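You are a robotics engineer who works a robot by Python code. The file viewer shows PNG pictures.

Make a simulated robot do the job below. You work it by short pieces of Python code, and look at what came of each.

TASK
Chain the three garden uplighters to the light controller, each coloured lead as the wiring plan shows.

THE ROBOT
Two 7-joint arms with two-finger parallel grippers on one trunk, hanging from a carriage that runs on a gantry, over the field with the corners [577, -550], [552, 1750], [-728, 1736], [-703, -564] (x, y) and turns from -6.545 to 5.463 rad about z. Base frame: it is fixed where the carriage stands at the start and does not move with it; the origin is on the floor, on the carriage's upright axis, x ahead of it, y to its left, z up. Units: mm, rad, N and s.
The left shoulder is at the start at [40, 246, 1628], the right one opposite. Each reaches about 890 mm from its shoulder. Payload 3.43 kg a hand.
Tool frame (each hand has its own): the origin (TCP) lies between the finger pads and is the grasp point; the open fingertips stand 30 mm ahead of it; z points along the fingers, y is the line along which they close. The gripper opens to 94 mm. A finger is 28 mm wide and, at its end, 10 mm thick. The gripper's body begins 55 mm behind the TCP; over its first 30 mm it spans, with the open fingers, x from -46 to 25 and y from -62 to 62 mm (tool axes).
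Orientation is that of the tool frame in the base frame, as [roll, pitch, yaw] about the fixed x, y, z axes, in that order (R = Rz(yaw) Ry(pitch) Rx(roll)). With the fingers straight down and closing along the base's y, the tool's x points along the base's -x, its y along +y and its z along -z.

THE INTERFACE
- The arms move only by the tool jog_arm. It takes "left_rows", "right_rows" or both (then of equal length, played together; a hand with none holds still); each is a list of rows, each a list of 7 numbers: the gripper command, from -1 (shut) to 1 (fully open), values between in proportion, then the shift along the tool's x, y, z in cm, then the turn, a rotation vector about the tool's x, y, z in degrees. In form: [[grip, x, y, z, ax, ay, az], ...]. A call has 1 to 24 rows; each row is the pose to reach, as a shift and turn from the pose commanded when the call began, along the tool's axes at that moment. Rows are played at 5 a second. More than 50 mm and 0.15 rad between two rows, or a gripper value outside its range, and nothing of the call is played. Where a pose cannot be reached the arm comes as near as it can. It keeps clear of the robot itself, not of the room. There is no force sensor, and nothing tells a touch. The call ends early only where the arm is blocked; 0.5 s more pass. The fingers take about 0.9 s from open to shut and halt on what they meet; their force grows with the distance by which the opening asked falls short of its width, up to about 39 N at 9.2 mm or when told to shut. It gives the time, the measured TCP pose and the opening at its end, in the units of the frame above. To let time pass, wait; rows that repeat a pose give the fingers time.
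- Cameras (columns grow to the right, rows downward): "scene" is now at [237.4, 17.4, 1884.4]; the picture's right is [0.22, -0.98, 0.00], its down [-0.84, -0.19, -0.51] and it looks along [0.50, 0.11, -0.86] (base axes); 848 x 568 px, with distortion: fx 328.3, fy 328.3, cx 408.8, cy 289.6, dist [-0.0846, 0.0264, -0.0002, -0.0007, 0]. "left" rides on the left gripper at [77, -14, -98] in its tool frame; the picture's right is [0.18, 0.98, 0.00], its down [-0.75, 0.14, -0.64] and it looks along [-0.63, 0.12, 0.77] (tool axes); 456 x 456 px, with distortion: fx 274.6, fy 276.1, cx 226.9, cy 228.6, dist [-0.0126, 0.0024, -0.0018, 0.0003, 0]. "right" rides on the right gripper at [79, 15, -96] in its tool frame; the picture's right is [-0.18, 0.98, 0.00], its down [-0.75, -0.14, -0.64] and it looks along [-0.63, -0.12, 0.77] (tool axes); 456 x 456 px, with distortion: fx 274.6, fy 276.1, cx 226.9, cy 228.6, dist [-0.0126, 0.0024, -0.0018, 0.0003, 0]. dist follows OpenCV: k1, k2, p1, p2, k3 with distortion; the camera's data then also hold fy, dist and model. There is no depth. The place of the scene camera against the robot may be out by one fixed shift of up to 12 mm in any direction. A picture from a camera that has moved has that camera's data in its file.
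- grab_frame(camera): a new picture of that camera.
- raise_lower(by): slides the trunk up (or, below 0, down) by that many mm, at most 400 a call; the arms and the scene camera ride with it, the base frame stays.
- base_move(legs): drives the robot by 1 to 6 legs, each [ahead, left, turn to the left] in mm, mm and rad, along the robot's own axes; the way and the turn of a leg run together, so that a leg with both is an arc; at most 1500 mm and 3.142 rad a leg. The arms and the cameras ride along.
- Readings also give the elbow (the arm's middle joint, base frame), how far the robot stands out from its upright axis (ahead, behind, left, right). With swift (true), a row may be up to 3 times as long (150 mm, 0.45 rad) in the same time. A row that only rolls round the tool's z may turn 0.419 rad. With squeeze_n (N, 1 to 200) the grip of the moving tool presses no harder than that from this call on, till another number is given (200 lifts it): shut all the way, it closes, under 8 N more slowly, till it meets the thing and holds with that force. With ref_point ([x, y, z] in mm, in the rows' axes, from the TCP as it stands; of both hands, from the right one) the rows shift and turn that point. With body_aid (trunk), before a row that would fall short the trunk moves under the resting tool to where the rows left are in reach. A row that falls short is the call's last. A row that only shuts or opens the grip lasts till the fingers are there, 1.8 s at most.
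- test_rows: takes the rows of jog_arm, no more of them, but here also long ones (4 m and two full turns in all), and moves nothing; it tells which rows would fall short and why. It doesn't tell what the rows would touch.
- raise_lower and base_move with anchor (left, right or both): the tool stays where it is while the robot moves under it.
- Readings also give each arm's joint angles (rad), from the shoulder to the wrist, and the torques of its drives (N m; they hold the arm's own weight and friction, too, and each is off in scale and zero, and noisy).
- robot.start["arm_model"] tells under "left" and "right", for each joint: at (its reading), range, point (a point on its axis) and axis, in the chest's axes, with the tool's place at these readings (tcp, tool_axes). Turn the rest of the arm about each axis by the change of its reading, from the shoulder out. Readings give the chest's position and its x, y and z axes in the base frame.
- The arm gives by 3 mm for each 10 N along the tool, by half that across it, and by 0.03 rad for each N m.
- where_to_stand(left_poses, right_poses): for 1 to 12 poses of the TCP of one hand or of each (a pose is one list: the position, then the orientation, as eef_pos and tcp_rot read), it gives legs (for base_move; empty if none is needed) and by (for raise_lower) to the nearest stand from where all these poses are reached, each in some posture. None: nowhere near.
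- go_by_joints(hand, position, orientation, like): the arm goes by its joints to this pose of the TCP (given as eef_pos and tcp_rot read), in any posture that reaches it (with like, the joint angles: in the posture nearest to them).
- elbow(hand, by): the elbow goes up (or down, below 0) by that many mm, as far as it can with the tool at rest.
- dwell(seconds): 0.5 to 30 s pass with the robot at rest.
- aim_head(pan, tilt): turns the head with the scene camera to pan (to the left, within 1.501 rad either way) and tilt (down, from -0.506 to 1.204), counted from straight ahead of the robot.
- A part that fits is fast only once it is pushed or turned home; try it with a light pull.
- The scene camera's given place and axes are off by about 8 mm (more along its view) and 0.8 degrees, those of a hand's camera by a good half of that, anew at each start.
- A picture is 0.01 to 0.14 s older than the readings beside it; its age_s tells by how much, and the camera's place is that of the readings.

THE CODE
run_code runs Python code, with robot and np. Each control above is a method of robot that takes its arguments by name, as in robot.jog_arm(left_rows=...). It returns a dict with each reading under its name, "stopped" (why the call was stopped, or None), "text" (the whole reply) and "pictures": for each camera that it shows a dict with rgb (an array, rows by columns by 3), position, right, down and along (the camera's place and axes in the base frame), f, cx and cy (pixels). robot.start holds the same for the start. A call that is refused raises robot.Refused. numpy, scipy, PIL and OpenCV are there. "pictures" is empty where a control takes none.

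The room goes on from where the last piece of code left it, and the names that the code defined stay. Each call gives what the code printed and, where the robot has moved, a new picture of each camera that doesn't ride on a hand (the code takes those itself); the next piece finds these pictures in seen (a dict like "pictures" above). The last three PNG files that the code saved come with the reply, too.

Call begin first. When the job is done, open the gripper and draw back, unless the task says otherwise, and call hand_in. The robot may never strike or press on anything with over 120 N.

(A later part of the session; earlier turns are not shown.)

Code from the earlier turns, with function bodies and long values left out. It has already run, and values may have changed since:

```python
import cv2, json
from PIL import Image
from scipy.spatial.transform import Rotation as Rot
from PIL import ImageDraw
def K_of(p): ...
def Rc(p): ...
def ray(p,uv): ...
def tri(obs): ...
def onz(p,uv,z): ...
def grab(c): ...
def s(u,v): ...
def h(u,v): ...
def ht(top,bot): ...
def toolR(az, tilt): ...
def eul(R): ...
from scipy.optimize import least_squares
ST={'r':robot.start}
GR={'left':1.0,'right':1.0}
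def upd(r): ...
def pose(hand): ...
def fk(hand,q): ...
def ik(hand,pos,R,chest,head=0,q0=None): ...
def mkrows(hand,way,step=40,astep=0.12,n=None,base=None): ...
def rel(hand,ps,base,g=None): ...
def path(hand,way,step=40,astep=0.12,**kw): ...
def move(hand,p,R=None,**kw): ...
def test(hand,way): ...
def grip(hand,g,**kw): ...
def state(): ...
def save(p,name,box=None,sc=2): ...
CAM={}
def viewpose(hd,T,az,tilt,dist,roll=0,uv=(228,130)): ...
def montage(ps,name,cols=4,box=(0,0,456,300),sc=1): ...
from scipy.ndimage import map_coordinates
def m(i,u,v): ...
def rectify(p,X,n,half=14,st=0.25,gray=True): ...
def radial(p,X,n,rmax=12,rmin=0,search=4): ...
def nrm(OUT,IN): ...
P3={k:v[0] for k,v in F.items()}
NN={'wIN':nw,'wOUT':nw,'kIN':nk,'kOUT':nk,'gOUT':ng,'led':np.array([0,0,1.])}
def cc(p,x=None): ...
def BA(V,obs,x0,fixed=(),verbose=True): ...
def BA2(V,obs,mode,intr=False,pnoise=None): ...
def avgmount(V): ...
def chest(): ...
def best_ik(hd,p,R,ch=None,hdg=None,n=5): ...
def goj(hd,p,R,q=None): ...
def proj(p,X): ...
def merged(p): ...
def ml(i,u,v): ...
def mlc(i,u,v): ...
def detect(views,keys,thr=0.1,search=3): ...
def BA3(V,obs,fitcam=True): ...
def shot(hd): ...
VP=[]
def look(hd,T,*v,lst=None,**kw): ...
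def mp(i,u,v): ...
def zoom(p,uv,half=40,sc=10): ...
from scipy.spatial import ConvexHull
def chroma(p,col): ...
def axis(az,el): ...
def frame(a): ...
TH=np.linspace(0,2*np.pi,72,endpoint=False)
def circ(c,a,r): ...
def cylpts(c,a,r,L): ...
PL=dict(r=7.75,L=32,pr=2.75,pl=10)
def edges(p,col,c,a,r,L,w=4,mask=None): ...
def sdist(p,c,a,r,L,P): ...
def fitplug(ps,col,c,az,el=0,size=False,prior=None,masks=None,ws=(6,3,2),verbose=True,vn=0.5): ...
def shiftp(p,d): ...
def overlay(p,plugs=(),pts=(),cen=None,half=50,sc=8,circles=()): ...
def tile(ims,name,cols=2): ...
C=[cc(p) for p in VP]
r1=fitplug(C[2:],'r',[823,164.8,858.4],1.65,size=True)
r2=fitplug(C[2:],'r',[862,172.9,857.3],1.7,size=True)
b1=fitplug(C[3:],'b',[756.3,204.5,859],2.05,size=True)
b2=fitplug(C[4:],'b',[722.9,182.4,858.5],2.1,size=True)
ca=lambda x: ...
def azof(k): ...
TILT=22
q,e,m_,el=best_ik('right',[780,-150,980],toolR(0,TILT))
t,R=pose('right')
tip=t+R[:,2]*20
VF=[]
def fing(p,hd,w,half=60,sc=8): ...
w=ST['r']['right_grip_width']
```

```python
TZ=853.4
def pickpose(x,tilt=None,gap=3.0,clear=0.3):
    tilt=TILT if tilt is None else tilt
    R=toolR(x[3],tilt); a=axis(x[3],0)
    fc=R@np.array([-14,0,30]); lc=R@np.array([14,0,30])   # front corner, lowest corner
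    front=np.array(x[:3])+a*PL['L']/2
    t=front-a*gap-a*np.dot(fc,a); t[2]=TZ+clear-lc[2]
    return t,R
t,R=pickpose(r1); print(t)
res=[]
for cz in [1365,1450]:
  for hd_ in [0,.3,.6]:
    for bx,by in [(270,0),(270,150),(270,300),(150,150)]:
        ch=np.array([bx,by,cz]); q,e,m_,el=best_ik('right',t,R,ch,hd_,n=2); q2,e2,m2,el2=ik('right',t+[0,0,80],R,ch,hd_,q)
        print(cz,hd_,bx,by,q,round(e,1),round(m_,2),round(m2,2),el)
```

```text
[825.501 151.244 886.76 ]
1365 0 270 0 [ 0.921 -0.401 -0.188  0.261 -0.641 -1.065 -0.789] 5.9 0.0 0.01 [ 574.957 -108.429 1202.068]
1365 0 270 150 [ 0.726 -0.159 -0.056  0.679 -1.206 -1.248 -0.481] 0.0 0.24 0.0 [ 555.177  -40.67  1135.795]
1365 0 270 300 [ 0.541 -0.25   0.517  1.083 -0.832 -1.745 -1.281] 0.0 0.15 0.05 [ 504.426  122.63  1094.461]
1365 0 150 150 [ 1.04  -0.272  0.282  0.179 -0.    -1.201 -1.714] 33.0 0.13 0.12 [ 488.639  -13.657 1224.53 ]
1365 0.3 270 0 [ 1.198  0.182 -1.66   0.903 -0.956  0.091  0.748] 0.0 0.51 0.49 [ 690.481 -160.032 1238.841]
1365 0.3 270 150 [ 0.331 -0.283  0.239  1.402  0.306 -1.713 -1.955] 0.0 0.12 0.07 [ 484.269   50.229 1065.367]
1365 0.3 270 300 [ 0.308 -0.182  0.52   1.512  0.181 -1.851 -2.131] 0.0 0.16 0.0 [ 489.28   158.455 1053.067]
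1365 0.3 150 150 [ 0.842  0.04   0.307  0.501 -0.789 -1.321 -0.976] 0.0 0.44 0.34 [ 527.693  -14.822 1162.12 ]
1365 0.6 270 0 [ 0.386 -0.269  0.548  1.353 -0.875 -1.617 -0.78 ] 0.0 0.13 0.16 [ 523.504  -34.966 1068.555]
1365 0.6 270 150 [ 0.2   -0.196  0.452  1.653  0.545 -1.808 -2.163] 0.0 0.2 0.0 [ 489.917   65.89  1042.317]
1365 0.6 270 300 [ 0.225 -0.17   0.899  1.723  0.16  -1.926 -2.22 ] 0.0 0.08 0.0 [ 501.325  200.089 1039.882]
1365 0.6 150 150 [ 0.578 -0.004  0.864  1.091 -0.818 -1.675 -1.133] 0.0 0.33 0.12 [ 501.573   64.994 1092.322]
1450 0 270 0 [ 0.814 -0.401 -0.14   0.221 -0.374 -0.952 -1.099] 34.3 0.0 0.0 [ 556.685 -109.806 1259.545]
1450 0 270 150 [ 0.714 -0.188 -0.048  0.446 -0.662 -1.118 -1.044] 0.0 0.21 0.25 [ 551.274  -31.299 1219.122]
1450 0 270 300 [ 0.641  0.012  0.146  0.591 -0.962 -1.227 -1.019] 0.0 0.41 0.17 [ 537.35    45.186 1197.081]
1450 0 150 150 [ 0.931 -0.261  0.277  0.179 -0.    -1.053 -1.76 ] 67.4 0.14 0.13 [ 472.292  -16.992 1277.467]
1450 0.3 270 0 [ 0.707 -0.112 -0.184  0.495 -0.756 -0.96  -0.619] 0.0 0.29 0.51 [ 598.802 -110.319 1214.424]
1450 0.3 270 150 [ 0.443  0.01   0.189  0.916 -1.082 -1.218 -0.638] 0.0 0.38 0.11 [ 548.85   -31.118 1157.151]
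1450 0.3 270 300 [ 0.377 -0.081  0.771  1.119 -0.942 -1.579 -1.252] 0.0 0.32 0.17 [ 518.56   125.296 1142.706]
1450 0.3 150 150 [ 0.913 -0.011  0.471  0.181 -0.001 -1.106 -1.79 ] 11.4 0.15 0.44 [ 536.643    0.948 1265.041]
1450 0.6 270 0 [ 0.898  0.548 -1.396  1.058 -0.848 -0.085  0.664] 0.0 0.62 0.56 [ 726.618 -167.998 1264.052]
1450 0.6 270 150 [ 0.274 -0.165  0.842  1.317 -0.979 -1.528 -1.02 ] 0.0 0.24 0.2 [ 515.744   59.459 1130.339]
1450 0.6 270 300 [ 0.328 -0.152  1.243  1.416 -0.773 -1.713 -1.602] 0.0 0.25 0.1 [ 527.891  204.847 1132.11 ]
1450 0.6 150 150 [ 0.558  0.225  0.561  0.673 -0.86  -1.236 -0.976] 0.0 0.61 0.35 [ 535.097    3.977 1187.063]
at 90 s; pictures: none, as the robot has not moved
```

```python
def gval(w): return -1+2*w/94
move('left',[620,380,1100],toolR(-0.6,45))
move('right',[780,-150,1040],toolR(0,TILT)); print(grip('right',gval(32)))
r=upd(robot.base_move(legs=[[0,0,0.45]])); state()
t,R=pickpose(r2)
q,e,m_,el=ik('right',t+[0,0,100],R,*chest(),q0=np.array([1.2,0.3,-1.6,0.9,-0.96,0.09,0.75])); print(q,e,m_,el)
q1,e,m_,el=ik('right',t,R,*chest(),q0=q); print(q1,e,m_,el)
print(test('right',[(t+[0,0,100],R),(t,R)]))
```

```text
32.1
time 96.5; robot x, y, heading [274.2, 1.6, 0.452]; chest position [273.9, 0.9, 1363.7]; stands out [529.0, 126.0, 638.0, 348.0]; 
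left [423.2, 493.5, 1100.6] [3.139, 0.787, 2.986] 94.2 q [1.012, 1.969, -1.496, 2.388, -0.344, 0.033, 1.295] elb [-19.4, 495.5, 1420.1]
right [795.1, 84.0, 1042.7] [-3.139, 0.384, -2.691] 32.1 q [0.236, 0.141, -0.405, 2.0, 0.276, -1.82, 0.157] elb [530.6, -187.8, 1044.7]
[ 1.424  0.481 -1.74   1.249 -0.976  0.149  1.041] 0.004666392751492874 0.4903188039254128 [ 753.166 -183.881 1312.444]
[ 1.183  0.379 -1.609  0.982 -0.936  0.069  0.807] 0.004499291995638259 0.5297288494781193 [ 730.784 -158.255 1239.144]
right hand would fall short: row 1, 2 (row 1: the arm would meet the robot's body; short by 72.0 mm and 0.82 rad; another posture of the arm reaches the last pose; with body_aid the robot looks for a place from which the rows are in reach)
at 97 s; pictures: scene
```

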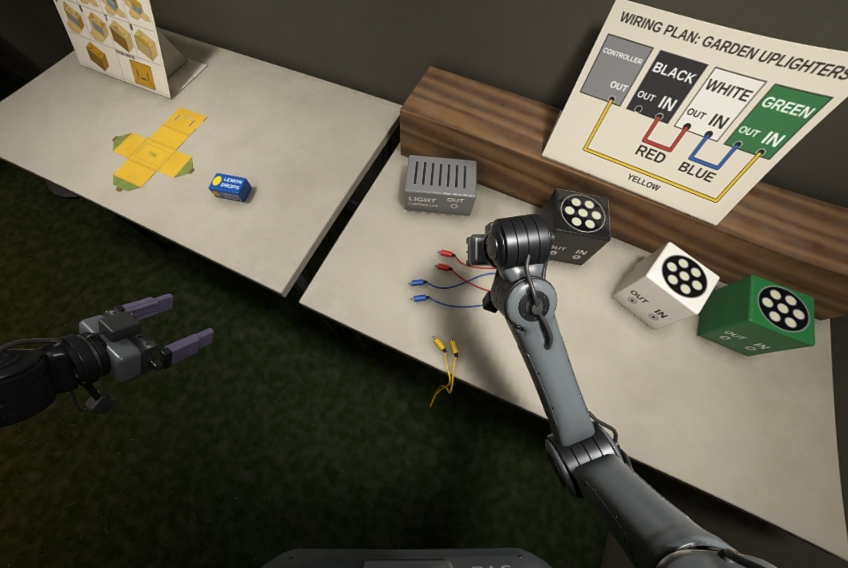

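```python
r=upd(robot.elbow(hand='right',by=200)); state()
print(test('right',[(t+[0,0,100],R),(t,R)]))
def jpath(hd,q1,n=8):
    ch,hg=chest(); Rh=Rot.from_euler('z',hg).as_matrix(); q0=np.array(ST['r'][hd+'_joint angles'])
    for s_ in np.linspace(0,1,n):
        p,Rr,P=fk(hd,q0+(q1-q0)*s_); print(round(s_,2),Rh@p+ch,'wrist',Rh@P[5]+ch,'elb',Rh@P[3]+ch)
jpath('right',q)
```

```text
time 97.0; robot x, y, heading [274.2, 1.6, 0.452]; chest position [273.8, 1.1, 1363.7]; stands out [529.0, 126.0, 638.0, 347.0]; 
left [422.9, 493.8, 1100.7] [3.139, 0.786, 2.988] 94.2 q [1.012, 1.969, -1.496, 2.388, -0.344, 0.033, 1.295] elb [-19.4, 495.5, 1420.1]
right [794.8, 84.3, 1042.7] [-3.139, 0.384, -2.691] 32.1 q [0.236, 0.141, -0.405, 2.002, 0.276, -1.82, 0.157] elb [530.6, -187.8, 1044.7]
right hand would fall short: row 1, 2 (row 1: the arm would meet the robot's body; short by 72.0 mm and 0.82 rad; another posture of the arm reaches the last pose; with body_aid the robot looks for a place from which the rows are in reach)
0.0 [ 794.043   84.274 1042.408] wrist [ 729.753   53.631 1218.555] elb [ 528.81 -188.12 1042.64]
0.14 [ 825.887  172.911 1080.207] wrist [ 716.845  117.312 1225.529] elb [ 578.325 -176.516 1065.189]
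0.29 [ 825.759  256.147 1104.916] wrist [ 704.302  163.318 1217.747] elb [ 623.167 -167.854 1095.139]
0.43 [ 806.804  315.894 1101.323] wrist [ 702.88   189.323 1197.654] elb [ 662.495 -162.69  1131.326]
0.57 [ 790.517  337.392 1069.11 ] wrist [ 720.106  194.403 1172.533] elb [ 695.619 -161.454 1172.504]
0.71 [ 794.27   314.111 1024.113] wrist [ 758.162  178.647 1152.353] elb [ 721.997 -164.449 1217.356]
0.86 [821.773 250.028 990.162] wrist [ 813.296  142.931 1146.873] elb [ 741.227 -171.846 1264.489]
1.0 [862.678 158.672 986.759] wrist [ 876.853   88.92  1162.923] elb [ 753.066 -183.681 1312.444]
at 97 s; pictures: scene
```

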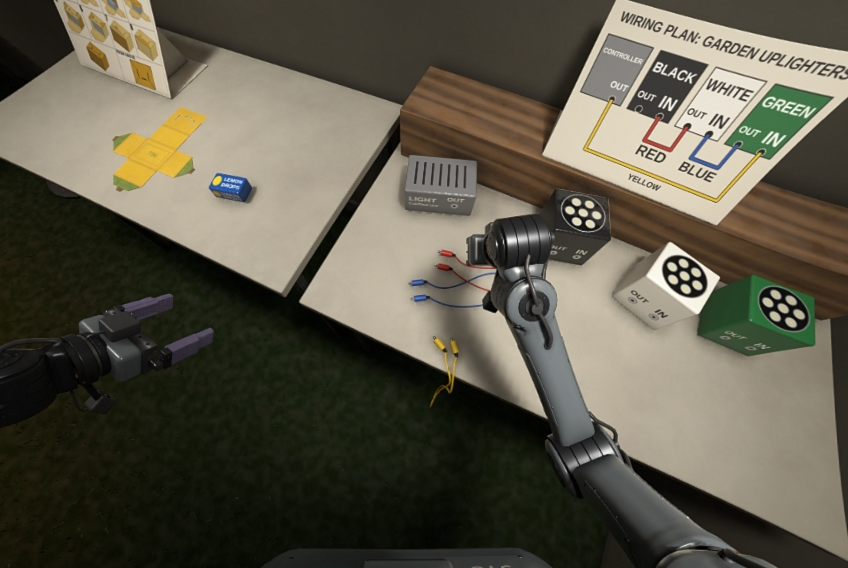

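```python
q,e,m_,el=ik('right',t+[0,0,130],R,*chest(),q0=q)
r=goj('right',t+[0,0,130],R,q); state()
print(test('right',[(t+[0,0,60],R),(t,R),(t+[0,0,80],R),(np.array([860,0,980]),toolR(0.9,TILT)),(np.array([900,-140,925]),toolR(0.265,TILT))]))
upd(robot.dwell(seconds=0.5)); A=[shot('right')]
move('right',t+[0,0,45],R); upd(robot.dwell(seconds=0.5)); A.append(shot('right')); state()
montage(A,'a.png',cols=2,sc=2)
```

```text
time 100.3; robot x, y, heading [274.2, 1.6, 0.452]; chest position [274.4, 1.0, 1366.7]; stands out [646.0, 125.0, 639.0, 457.0]; 
left [422.7, 493.9, 1100.5] [3.139, 0.786, 2.988] 94.2 q [1.009, 1.962, -1.504, 2.384, -0.335, 0.03, 1.288] elb [-17.9, 496.0, 1421.9]
right [862.3, 158.8, 1015.5] [3.14, 0.387, -1.368] 32.1 q [1.456, 0.499, -1.707, 1.283, -1.026, 0.154, 1.054] elb [754.7, -188.7, 1328.4]
every row is in reach
time 102.3; robot x, y, heading [274.2, 1.6, 0.452]; chest position [274.5, 0.9, 1366.7]; stands out [645.0, 125.0, 638.0, 439.0]; 
left [422.9, 493.8, 1100.7] [3.139, 0.786, 2.988] 94.2 q [1.009, 1.963, -1.504, 2.384, -0.337, 0.03, 1.288] elb [-17.9, 496.0, 1421.9]
right [864.0, 157.4, 931.8] [-3.138, 0.385, -1.372] 32.1 q [1.316, 0.438, -1.742, 1.136, -0.902, 0.126, 0.963] elb [745.9, -172.0, 1282.2]
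at 102 s; pictures: scene, a.png
```

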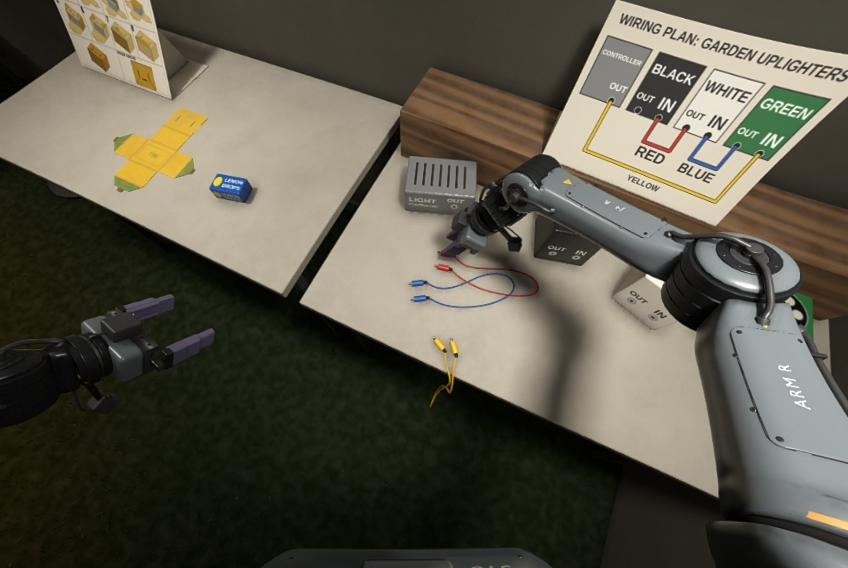

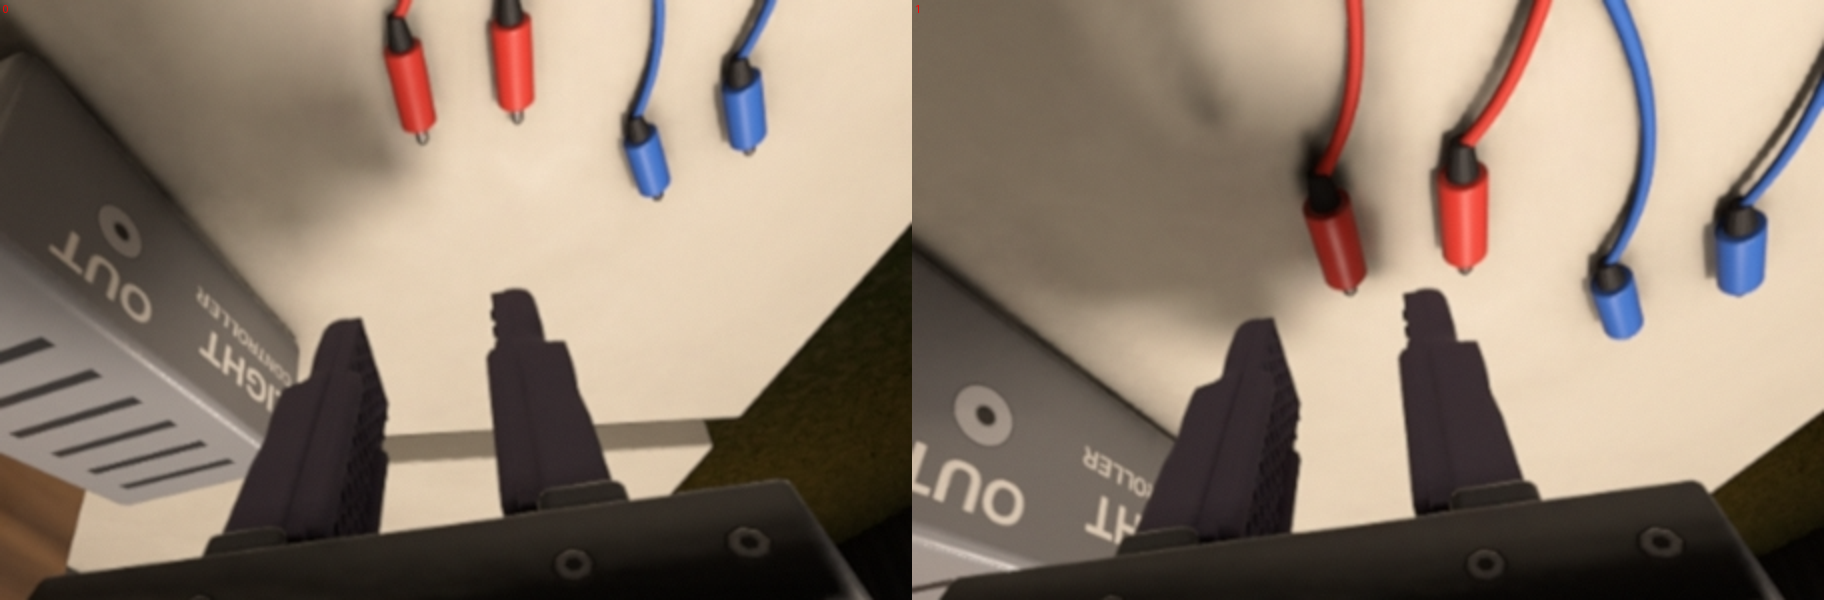

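```python
CA=[cc(p) for p in A]
flat=lambda x: np.array([x[4]/0.002])
r2n=fitplug(CA,'r',r2[:3],r2[3],prior=flat,size=True); r1n=fitplug(CA,'r',r1[:3],r1[3],prior=flat,size=True)
b1n=fitplug(CA,'b',b1[:3],b1[3],prior=flat,size=True); b2n=fitplug(CA,'b',b2[:3],b2[3],prior=flat,size=True)
print('all views'); 
r2=fitplug(CA+C[2:],'r',r2[:3],r2[3],prior=flat,vn=1); r1=fitplug(CA+C[2:],'r',r1[:3],r1[3],prior=flat,vn=1)
def toolof(p):
    ct,cR=CAM[p['cam']]; R=Rc(p)@cR.T; return p['position']-R@ct,R
t_,R_=toolof(A[1]); w=32
pts=[t_+R_@np.array([x,y,z]) for x in(-14,14) for y in (w/2,-w/2) for z in (30,)]
tile([overlay(CA[1],[ca(r2),ca(r1)],pts=pts,cen=(225,150),half=75,sc=7),overlay(CA[0],[ca(r2),ca(r1)],half=75,sc=7)],'a.png')
```

```text
plug c [862.148 172.97  857.079] az 1.777 el -0.000 r 7.01 L 27.66 n [64, 66] med 0.11 shifts [ 0.099  0.005 -0.077 -0.006]
plug c [823.115 164.387 857.762] az 1.784 el -0.000 r 7.00 L 27.51 n [66, 68] med 0.08 shifts [-0.085  0.024  0.066 -0.021]
plug c [757.74  202.88  858.878] az 2.151 el -0.000 r 6.85 L 27.65 n [45, 47] med 0.16 shifts [-0.331  0.061  0.188 -0.052]
plug c [723.647 180.731 858.851] az 2.156 el -0.000 r 6.82 L 27.95 n [52, 53] med 0.18 shifts [-0.612  0.093  0.221 -0.078]
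all views
plug c [861.872 172.114 859.11 ] az 1.776 el 0.000 r 6.72 L 26.30 n [60, 60, 48, 49, 37, 36] med 0.19 shifts [-0.109  0.433 -0.324 -0.014  0.054 -0.091  0.808 -0.18   1.1   -0.095 -0.648 -0.058]
plug c [823.088 164.335 858.883] az 1.781 el 0.000 r 6.76 L 26.30 n [62, 64, 57, 57, 43, 39] med 0.21 shifts [-0.239  0.21  -0.179 -0.114  0.308 -0.098  0.587 -0.103  0.837 -0.062 -0.438  0.07 ]
at 102 s; pictures: none, as the robot has not moved
```

View /workdir/runs/start0/a.png

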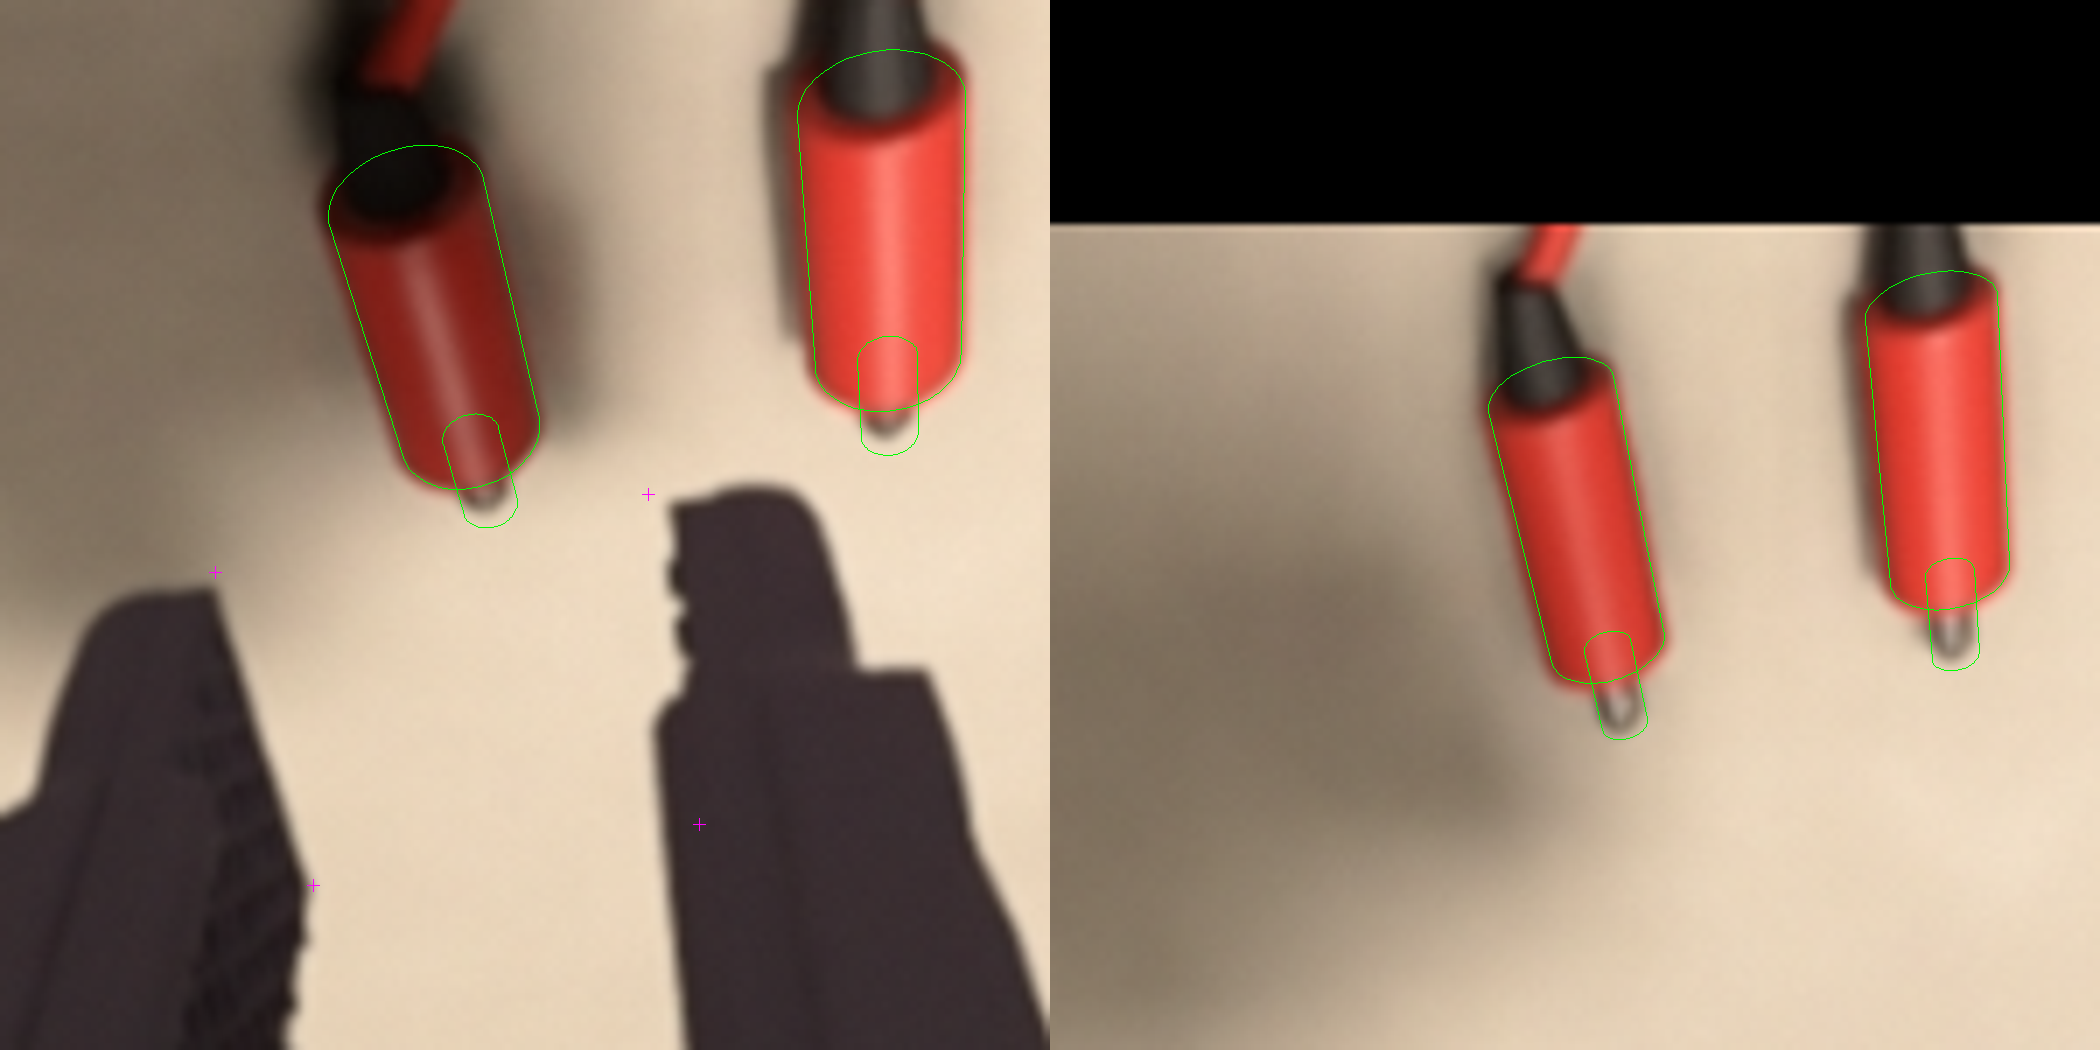

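```python
PL.update(r=7,L=27.6,pr=2.5,pl=9); TZ=851.0
r2[:3]=[862.1,172.6,858]; r1[:3]=[823.1,164.4,858]
t,R=pickpose(r2,gap=3.0,clear=0.0); print(t)
move('right',t+[0,0,12],R); move('right',t,R,step=4); upd(robot.dwell(seconds=0.5)); S=shot('right'); print(pose('right')[0],toolof(S)[0],ST['r']['right_joint torques'])
x=fitplug([cc(S)],'r',r2[:3],r2[3],prior=flat,ws=(4,2))
overlay(cc(S),[ca(r2)],half=75,sc=7).save('p1.png')
```

```text
[864.839 159.464 884.06 ]
[864.1 158.5 885.9] [864.796 158.833 885.2  ] [29.68, 0.66, 8.7, 0.22, 0.42, 0.21, -0.03]
plug c [861.496 171.634 858.629] az 1.776 el -0.000 r 7.00 L 27.60 n [66] med 0.13 shifts [-0.001 -0.008]
at 105 s; pictures: scene, p1.png
```

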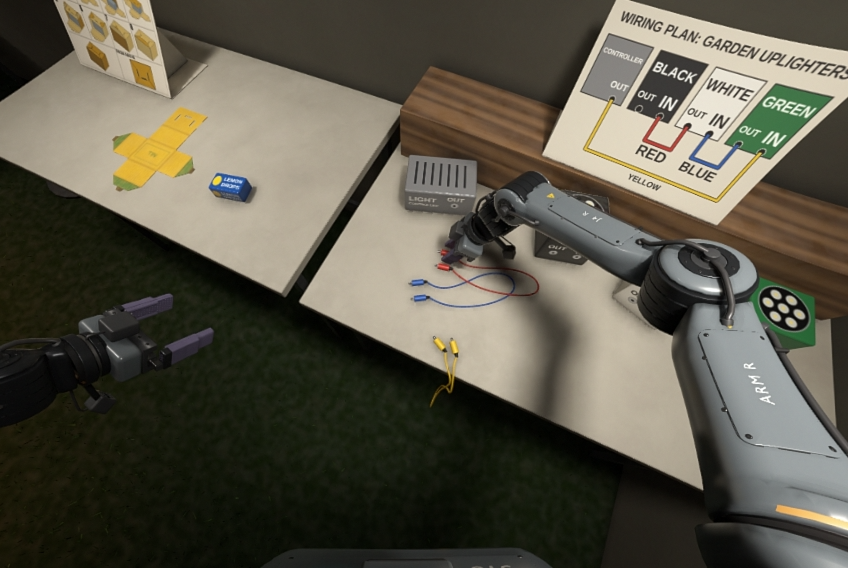

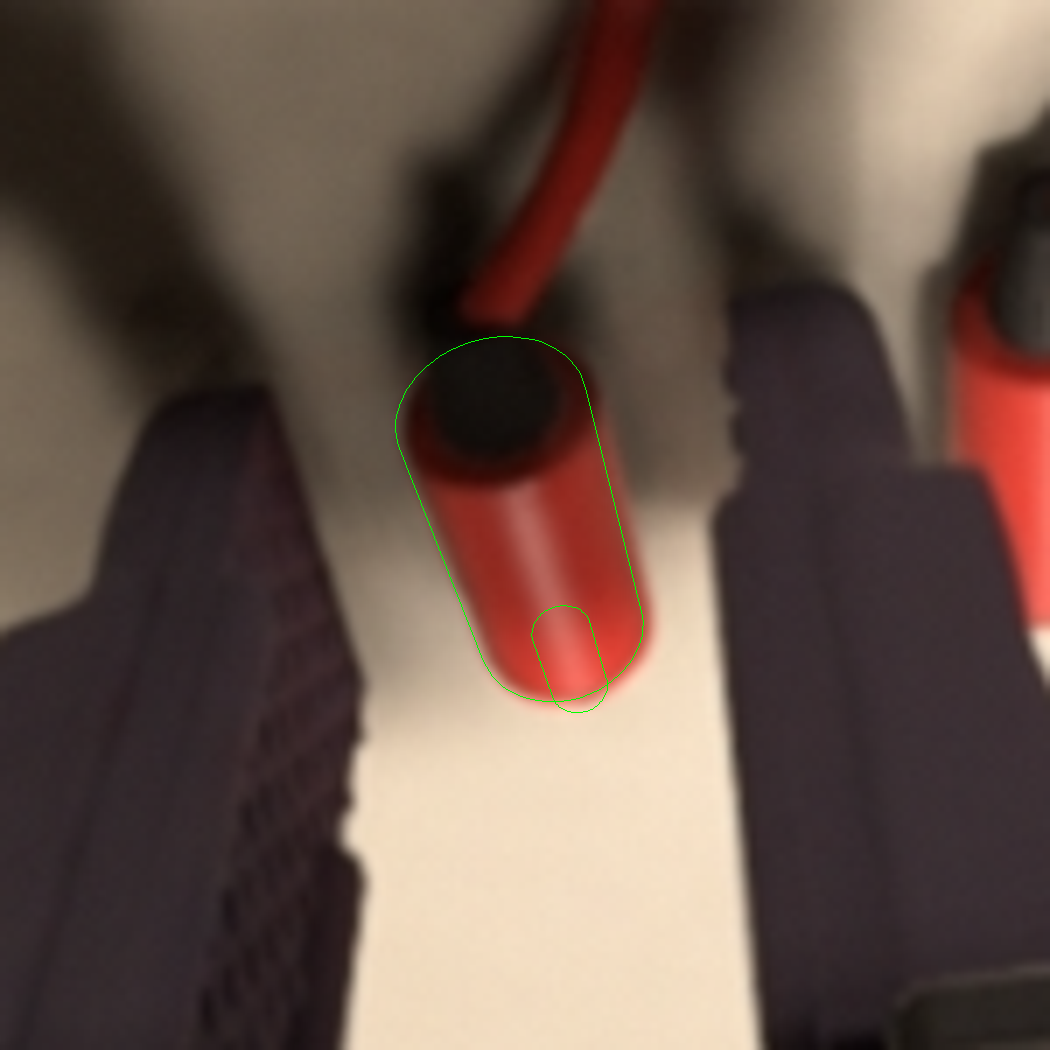

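```python
def nudge(hd,d,n=1,rv=(0,0,0),**kw):
    t,R=pose(hd); d=R.T@np.array(d,float)/10; w=np.degrees(R.T@np.array(rv,float))
    rows=[[GR[hd]]+[float(v) for v in np.r_[d,w]*(i+1)/n] for i in range(n)]
    return upd(robot.jog_arm(**{hd+'_rows':rows},**kw))
r=nudge('right',[0,0,-1.2]); S=shot('right'); print(toolof(S)[0],r['right_joint torques'])
x=fitplug([cc(S)],'r',r2[:3],r2[3],prior=flat,ws=(4,2))
print('grip',grip('right',-1))
S=shot('right'); print(toolof(S)[0]); 
r=nudge('right',[0,0,40],n=4); upd(robot.dwell(seconds=0.5)); S2=shot('right'); print(r['right_grip_width'],toolof(S2)[0])
tile([zoom(S,(215,160),75,7),zoom(S2,(215,160),75,7)],'p2.png')
```

```text
[865.92  158.13  883.692] [30.88, 0.48, 8.84, 0.97, 0.24, 0.12, 0.08]
plug c [862.416 171.484 859.207] az 1.776 el -0.000 r 7.00 L 27.60 n [65] med 0.14 shifts [-0.001 -0.006]
grip 12.9
[864.964 157.943 883.813]
13.4 [865.322 158.819 921.774]
at 108 s; pictures: scene
```

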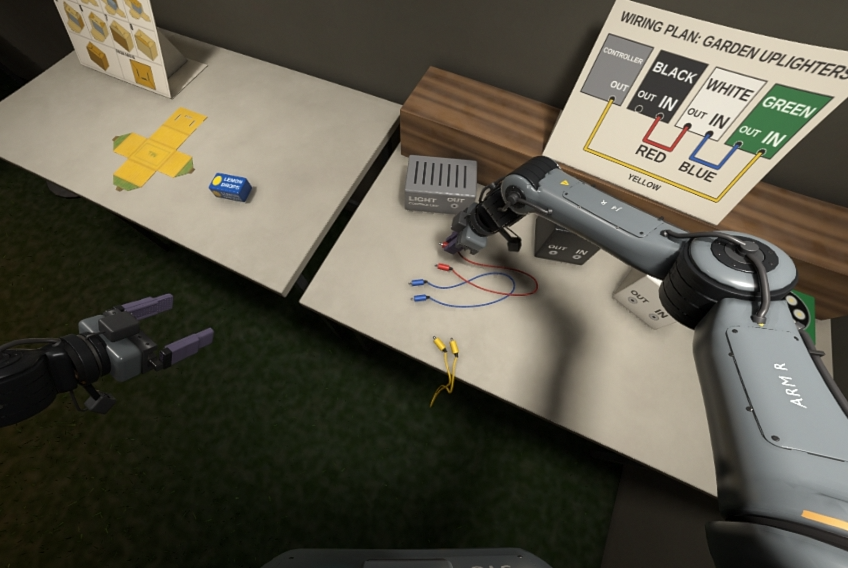

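View /workdir/runs/start0/p2.png

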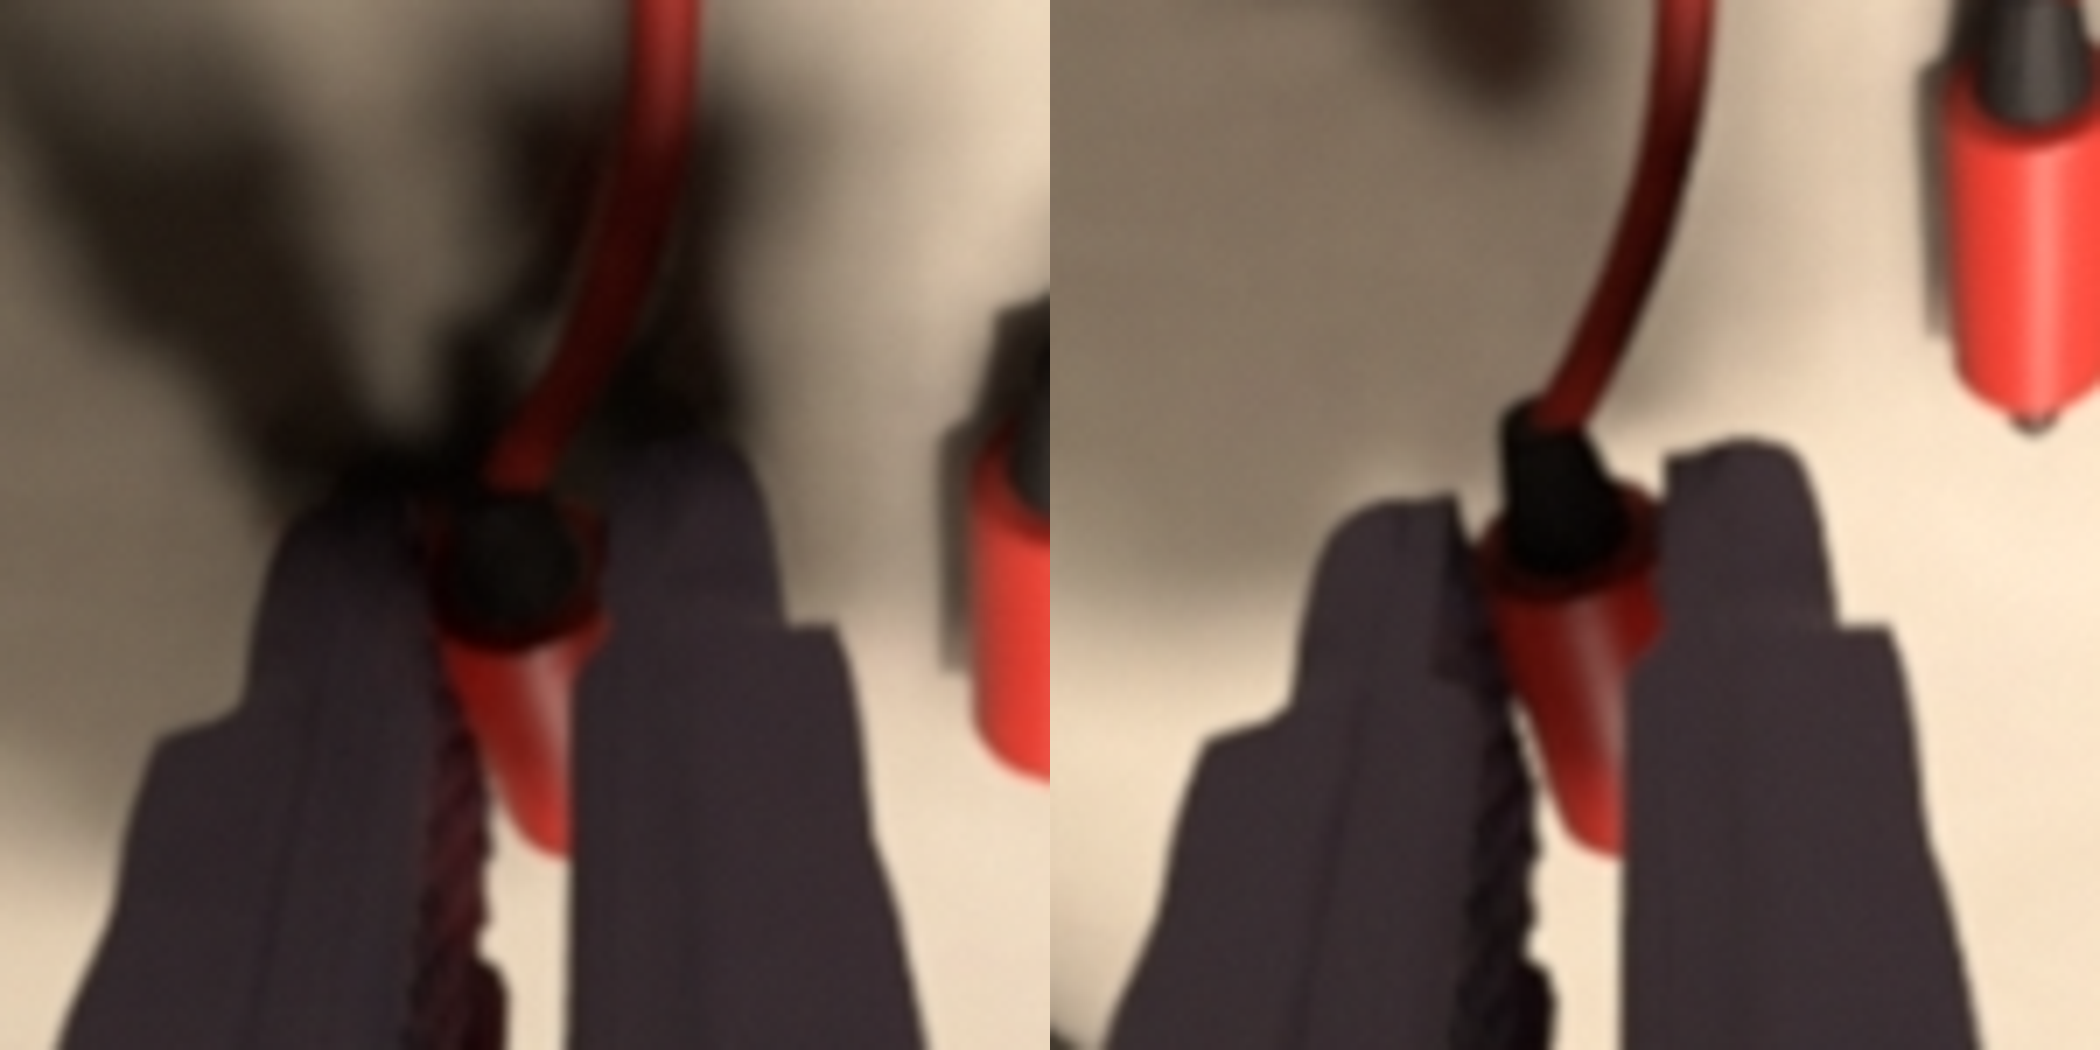

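```python
t,R=pose('right')
way=[(np.array([860,120,960]),R),(np.array([850,-10,965]),toolR(0.9,TILT)),(np.array([865,-155,950]),toolR(0.265,TILT))]
tx=test('right',way); print(tx)
if tx.startswith('every'):
    path('right',way,step=25,astep=0.1)
    r=upd(robot.base_move(legs=[[0,0,-0.45]],anchor='right')); state()
    save(shot('right'),'p1.png')
```

```text
every row is in reach
time 116.3; robot x, y, heading [271.8, -0.6, 0.0]; chest position [274.5, 1.0, 1363.4]; stands out [618.0, 126.0, 638.0, 478.0]; 
left [623.3, 377.0, 1101.1] [3.139, 0.788, 2.533] 94.2 q [1.012, 1.969, -1.496, 2.388, -0.346, 0.033, 1.295] elb [229.4, 572.1, 1422.0]
right [863.3, -158.8, 954.0] [-3.138, 0.382, -2.881] 13.4 q [1.279, 0.578, -1.63, 1.463, -0.984, -0.422, 2.066] elb [601.3, -403.5, 1274.3]
at 116 s; pictures: scene, p1.png
```

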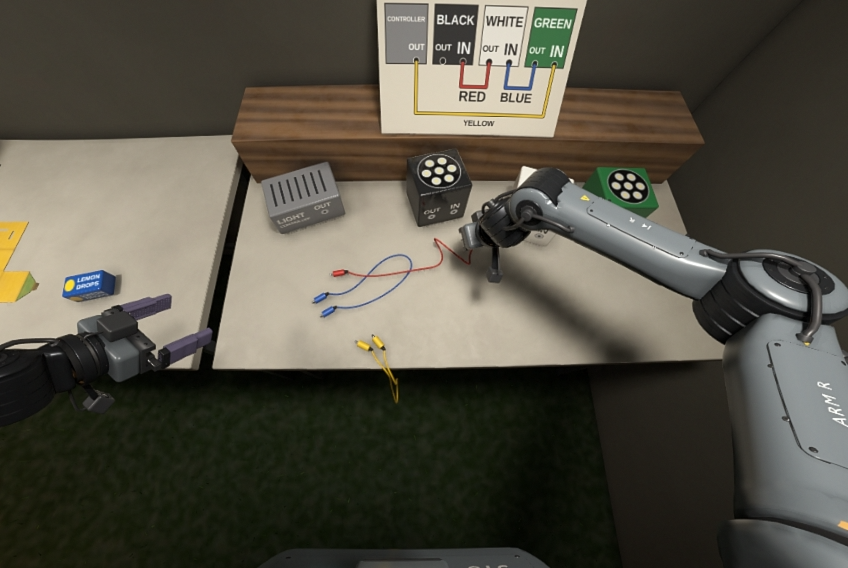

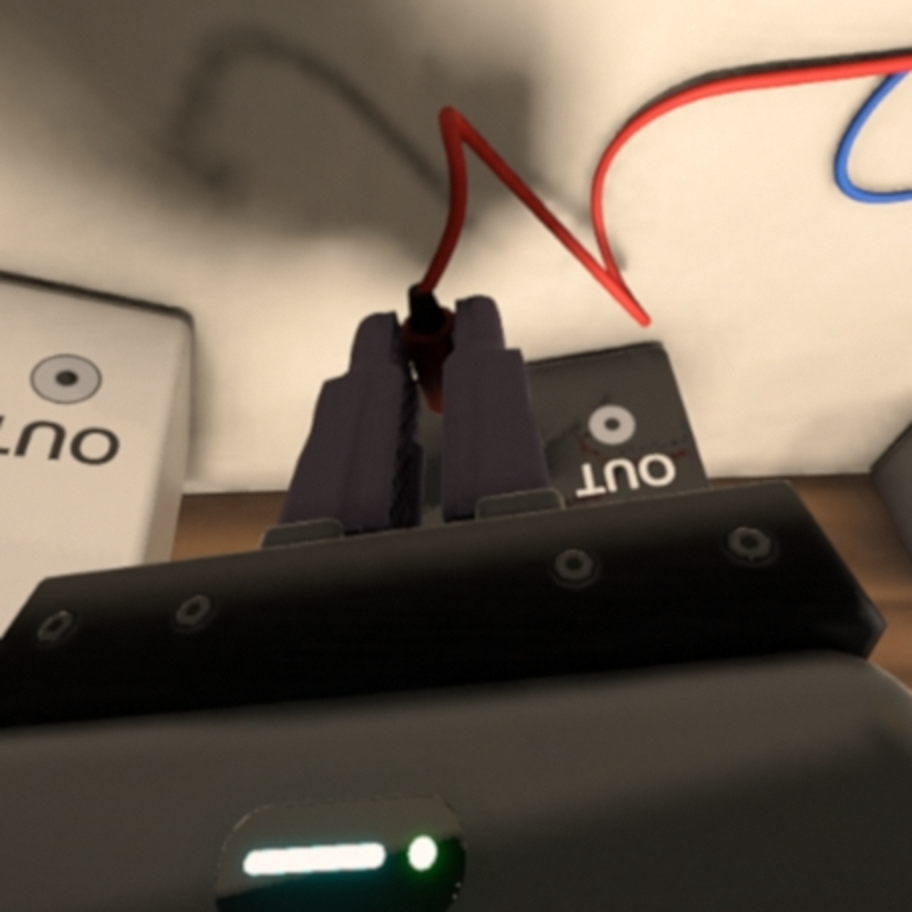

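```python
t,R=pose('right'); tip=t+R[:,2]*28
move('left',[720,200,1040],toolR(-1.1,55))
VF=[]
look('left',tip,-1.25,64,250,0,lst=VF,uv=(228,110))
look('left',tip,-1.7,64,250,0,lst=VF,uv=(228,110))
tile([zoom(p,proj(cc(p),tip),55,8) for p in VF],'p1.png')
```

```text
(-1.25, 64, 250, 0) [835.416 -38.454 996.479] [1.026, 0.531, -1.503, 1.459, -0.3, 0.131, 1.009] [578.6, 392.7, 1205.6]
(-1.7, 64, 250, 0) [890.417 -33.65  996.479] [1.246, 0.187, -1.747, 0.721, -0.504, 0.93, 0.761] [632.6, 276.2, 1249.7]
at 122 s; pictures: scene, p1.png
```

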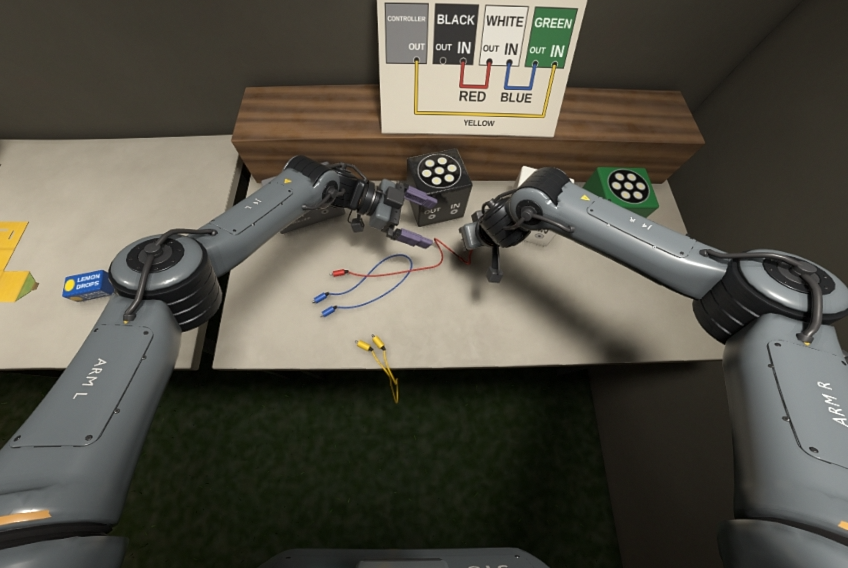

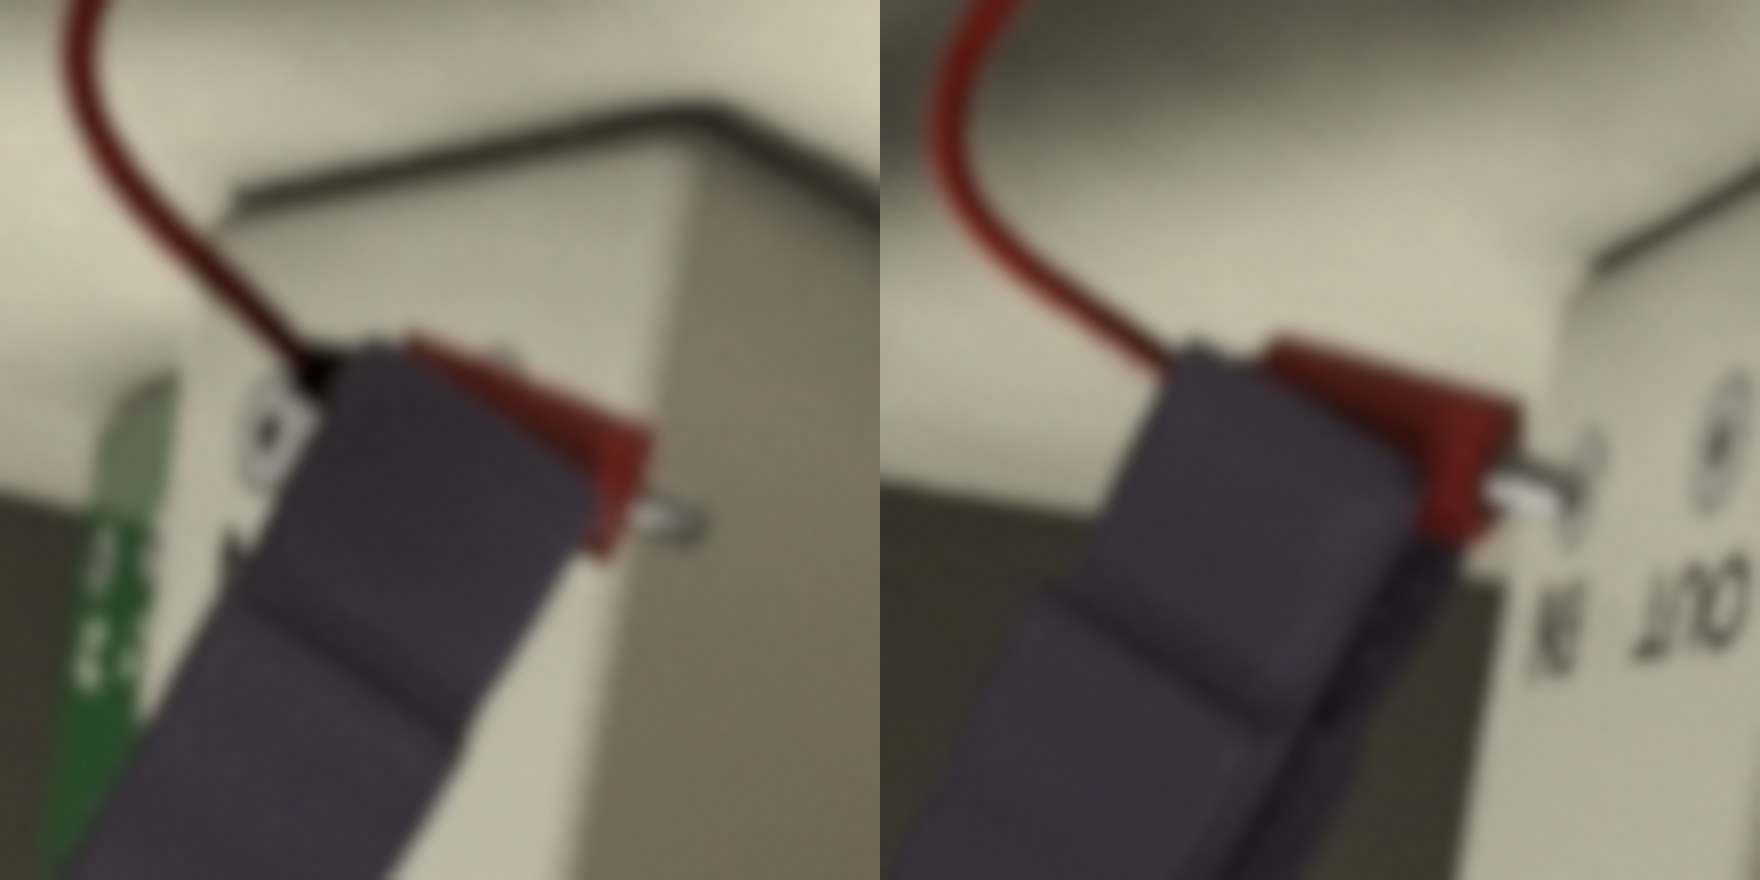

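```python
SR=shot('right'); t,R=toolof(SR); print(t)
def fingermask(p,t,R,w=13.4,grow=1.0,cz=None):
    polys=[]
    for sg in(1,-1):
        cam=R.T@(p['position']-t)
        if abs(cam[1])>60 and sg*cam[1]<0: continue   # the far finger is behind the plug
        for (y0,y1,z0,z1) in [(w/2,w/2+10,5,29.5),(w/2-1.5,w/2+17,-45,8)]:
            P=np.array([t+R@np.array([x,sg*y,z]) for x in(-14.5,14.5) for y in(y0,y1) for z in(z0,z1)]); uv=proj(p,P); polys.append(uv[ConvexHull(uv).vertices].astype('float32'))
    return lambda P:any(cv2.pointPolygonTest(q,(float(P[0]),float(P[1])),True)>-grow for q in polys)
CF=[cc(p) for p in VF]+[cc(SR)]
c0=t+R@np.array([-5,0,29])
x=fitplug(CF,'r',c0,0.265,0.17,masks=[fingermask(p,t,R) for p in CF],ws=(5,3,2),vn=2)
print('in tool',R.T@(x[:3]-t),R.T@axis(x[3],x[4]))
def ov(p,x,half=40,sc=8): return overlay(p,[ca(x)],half=half,sc=sc)
tile([ov(p,x) for p in CF],'p1.png',cols=3)
p=CF[0]; pts=[t+R@np.array([x_,0,z]) for x_,z in[(-46,-55),(-46,-85),(-25,-55),(-25,-85),(-14,30),(-46,-65),(-46,-75)]]
tile([overlay(p,pts=pts,cen=proj(p,t+R@np.array([-20,0,-40])),half=80,sc=6) for p in CF[:2]],'p2.png')
```

```text
[ 864.848 -158.997  952.968]
plug c [ 878.075 -152.263  927.229] az 0.066 el 0.130 r 7.00 L 27.60 n [28, 31, 10] med 0.15 shifts [-0.106  0.158  0.229  0.22   0.038 -0.275]
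in tool [-3.886  3.213 29.281] [-0.951 -0.19   0.243]
at 122 s; pictures: p1.png, p2.png
```

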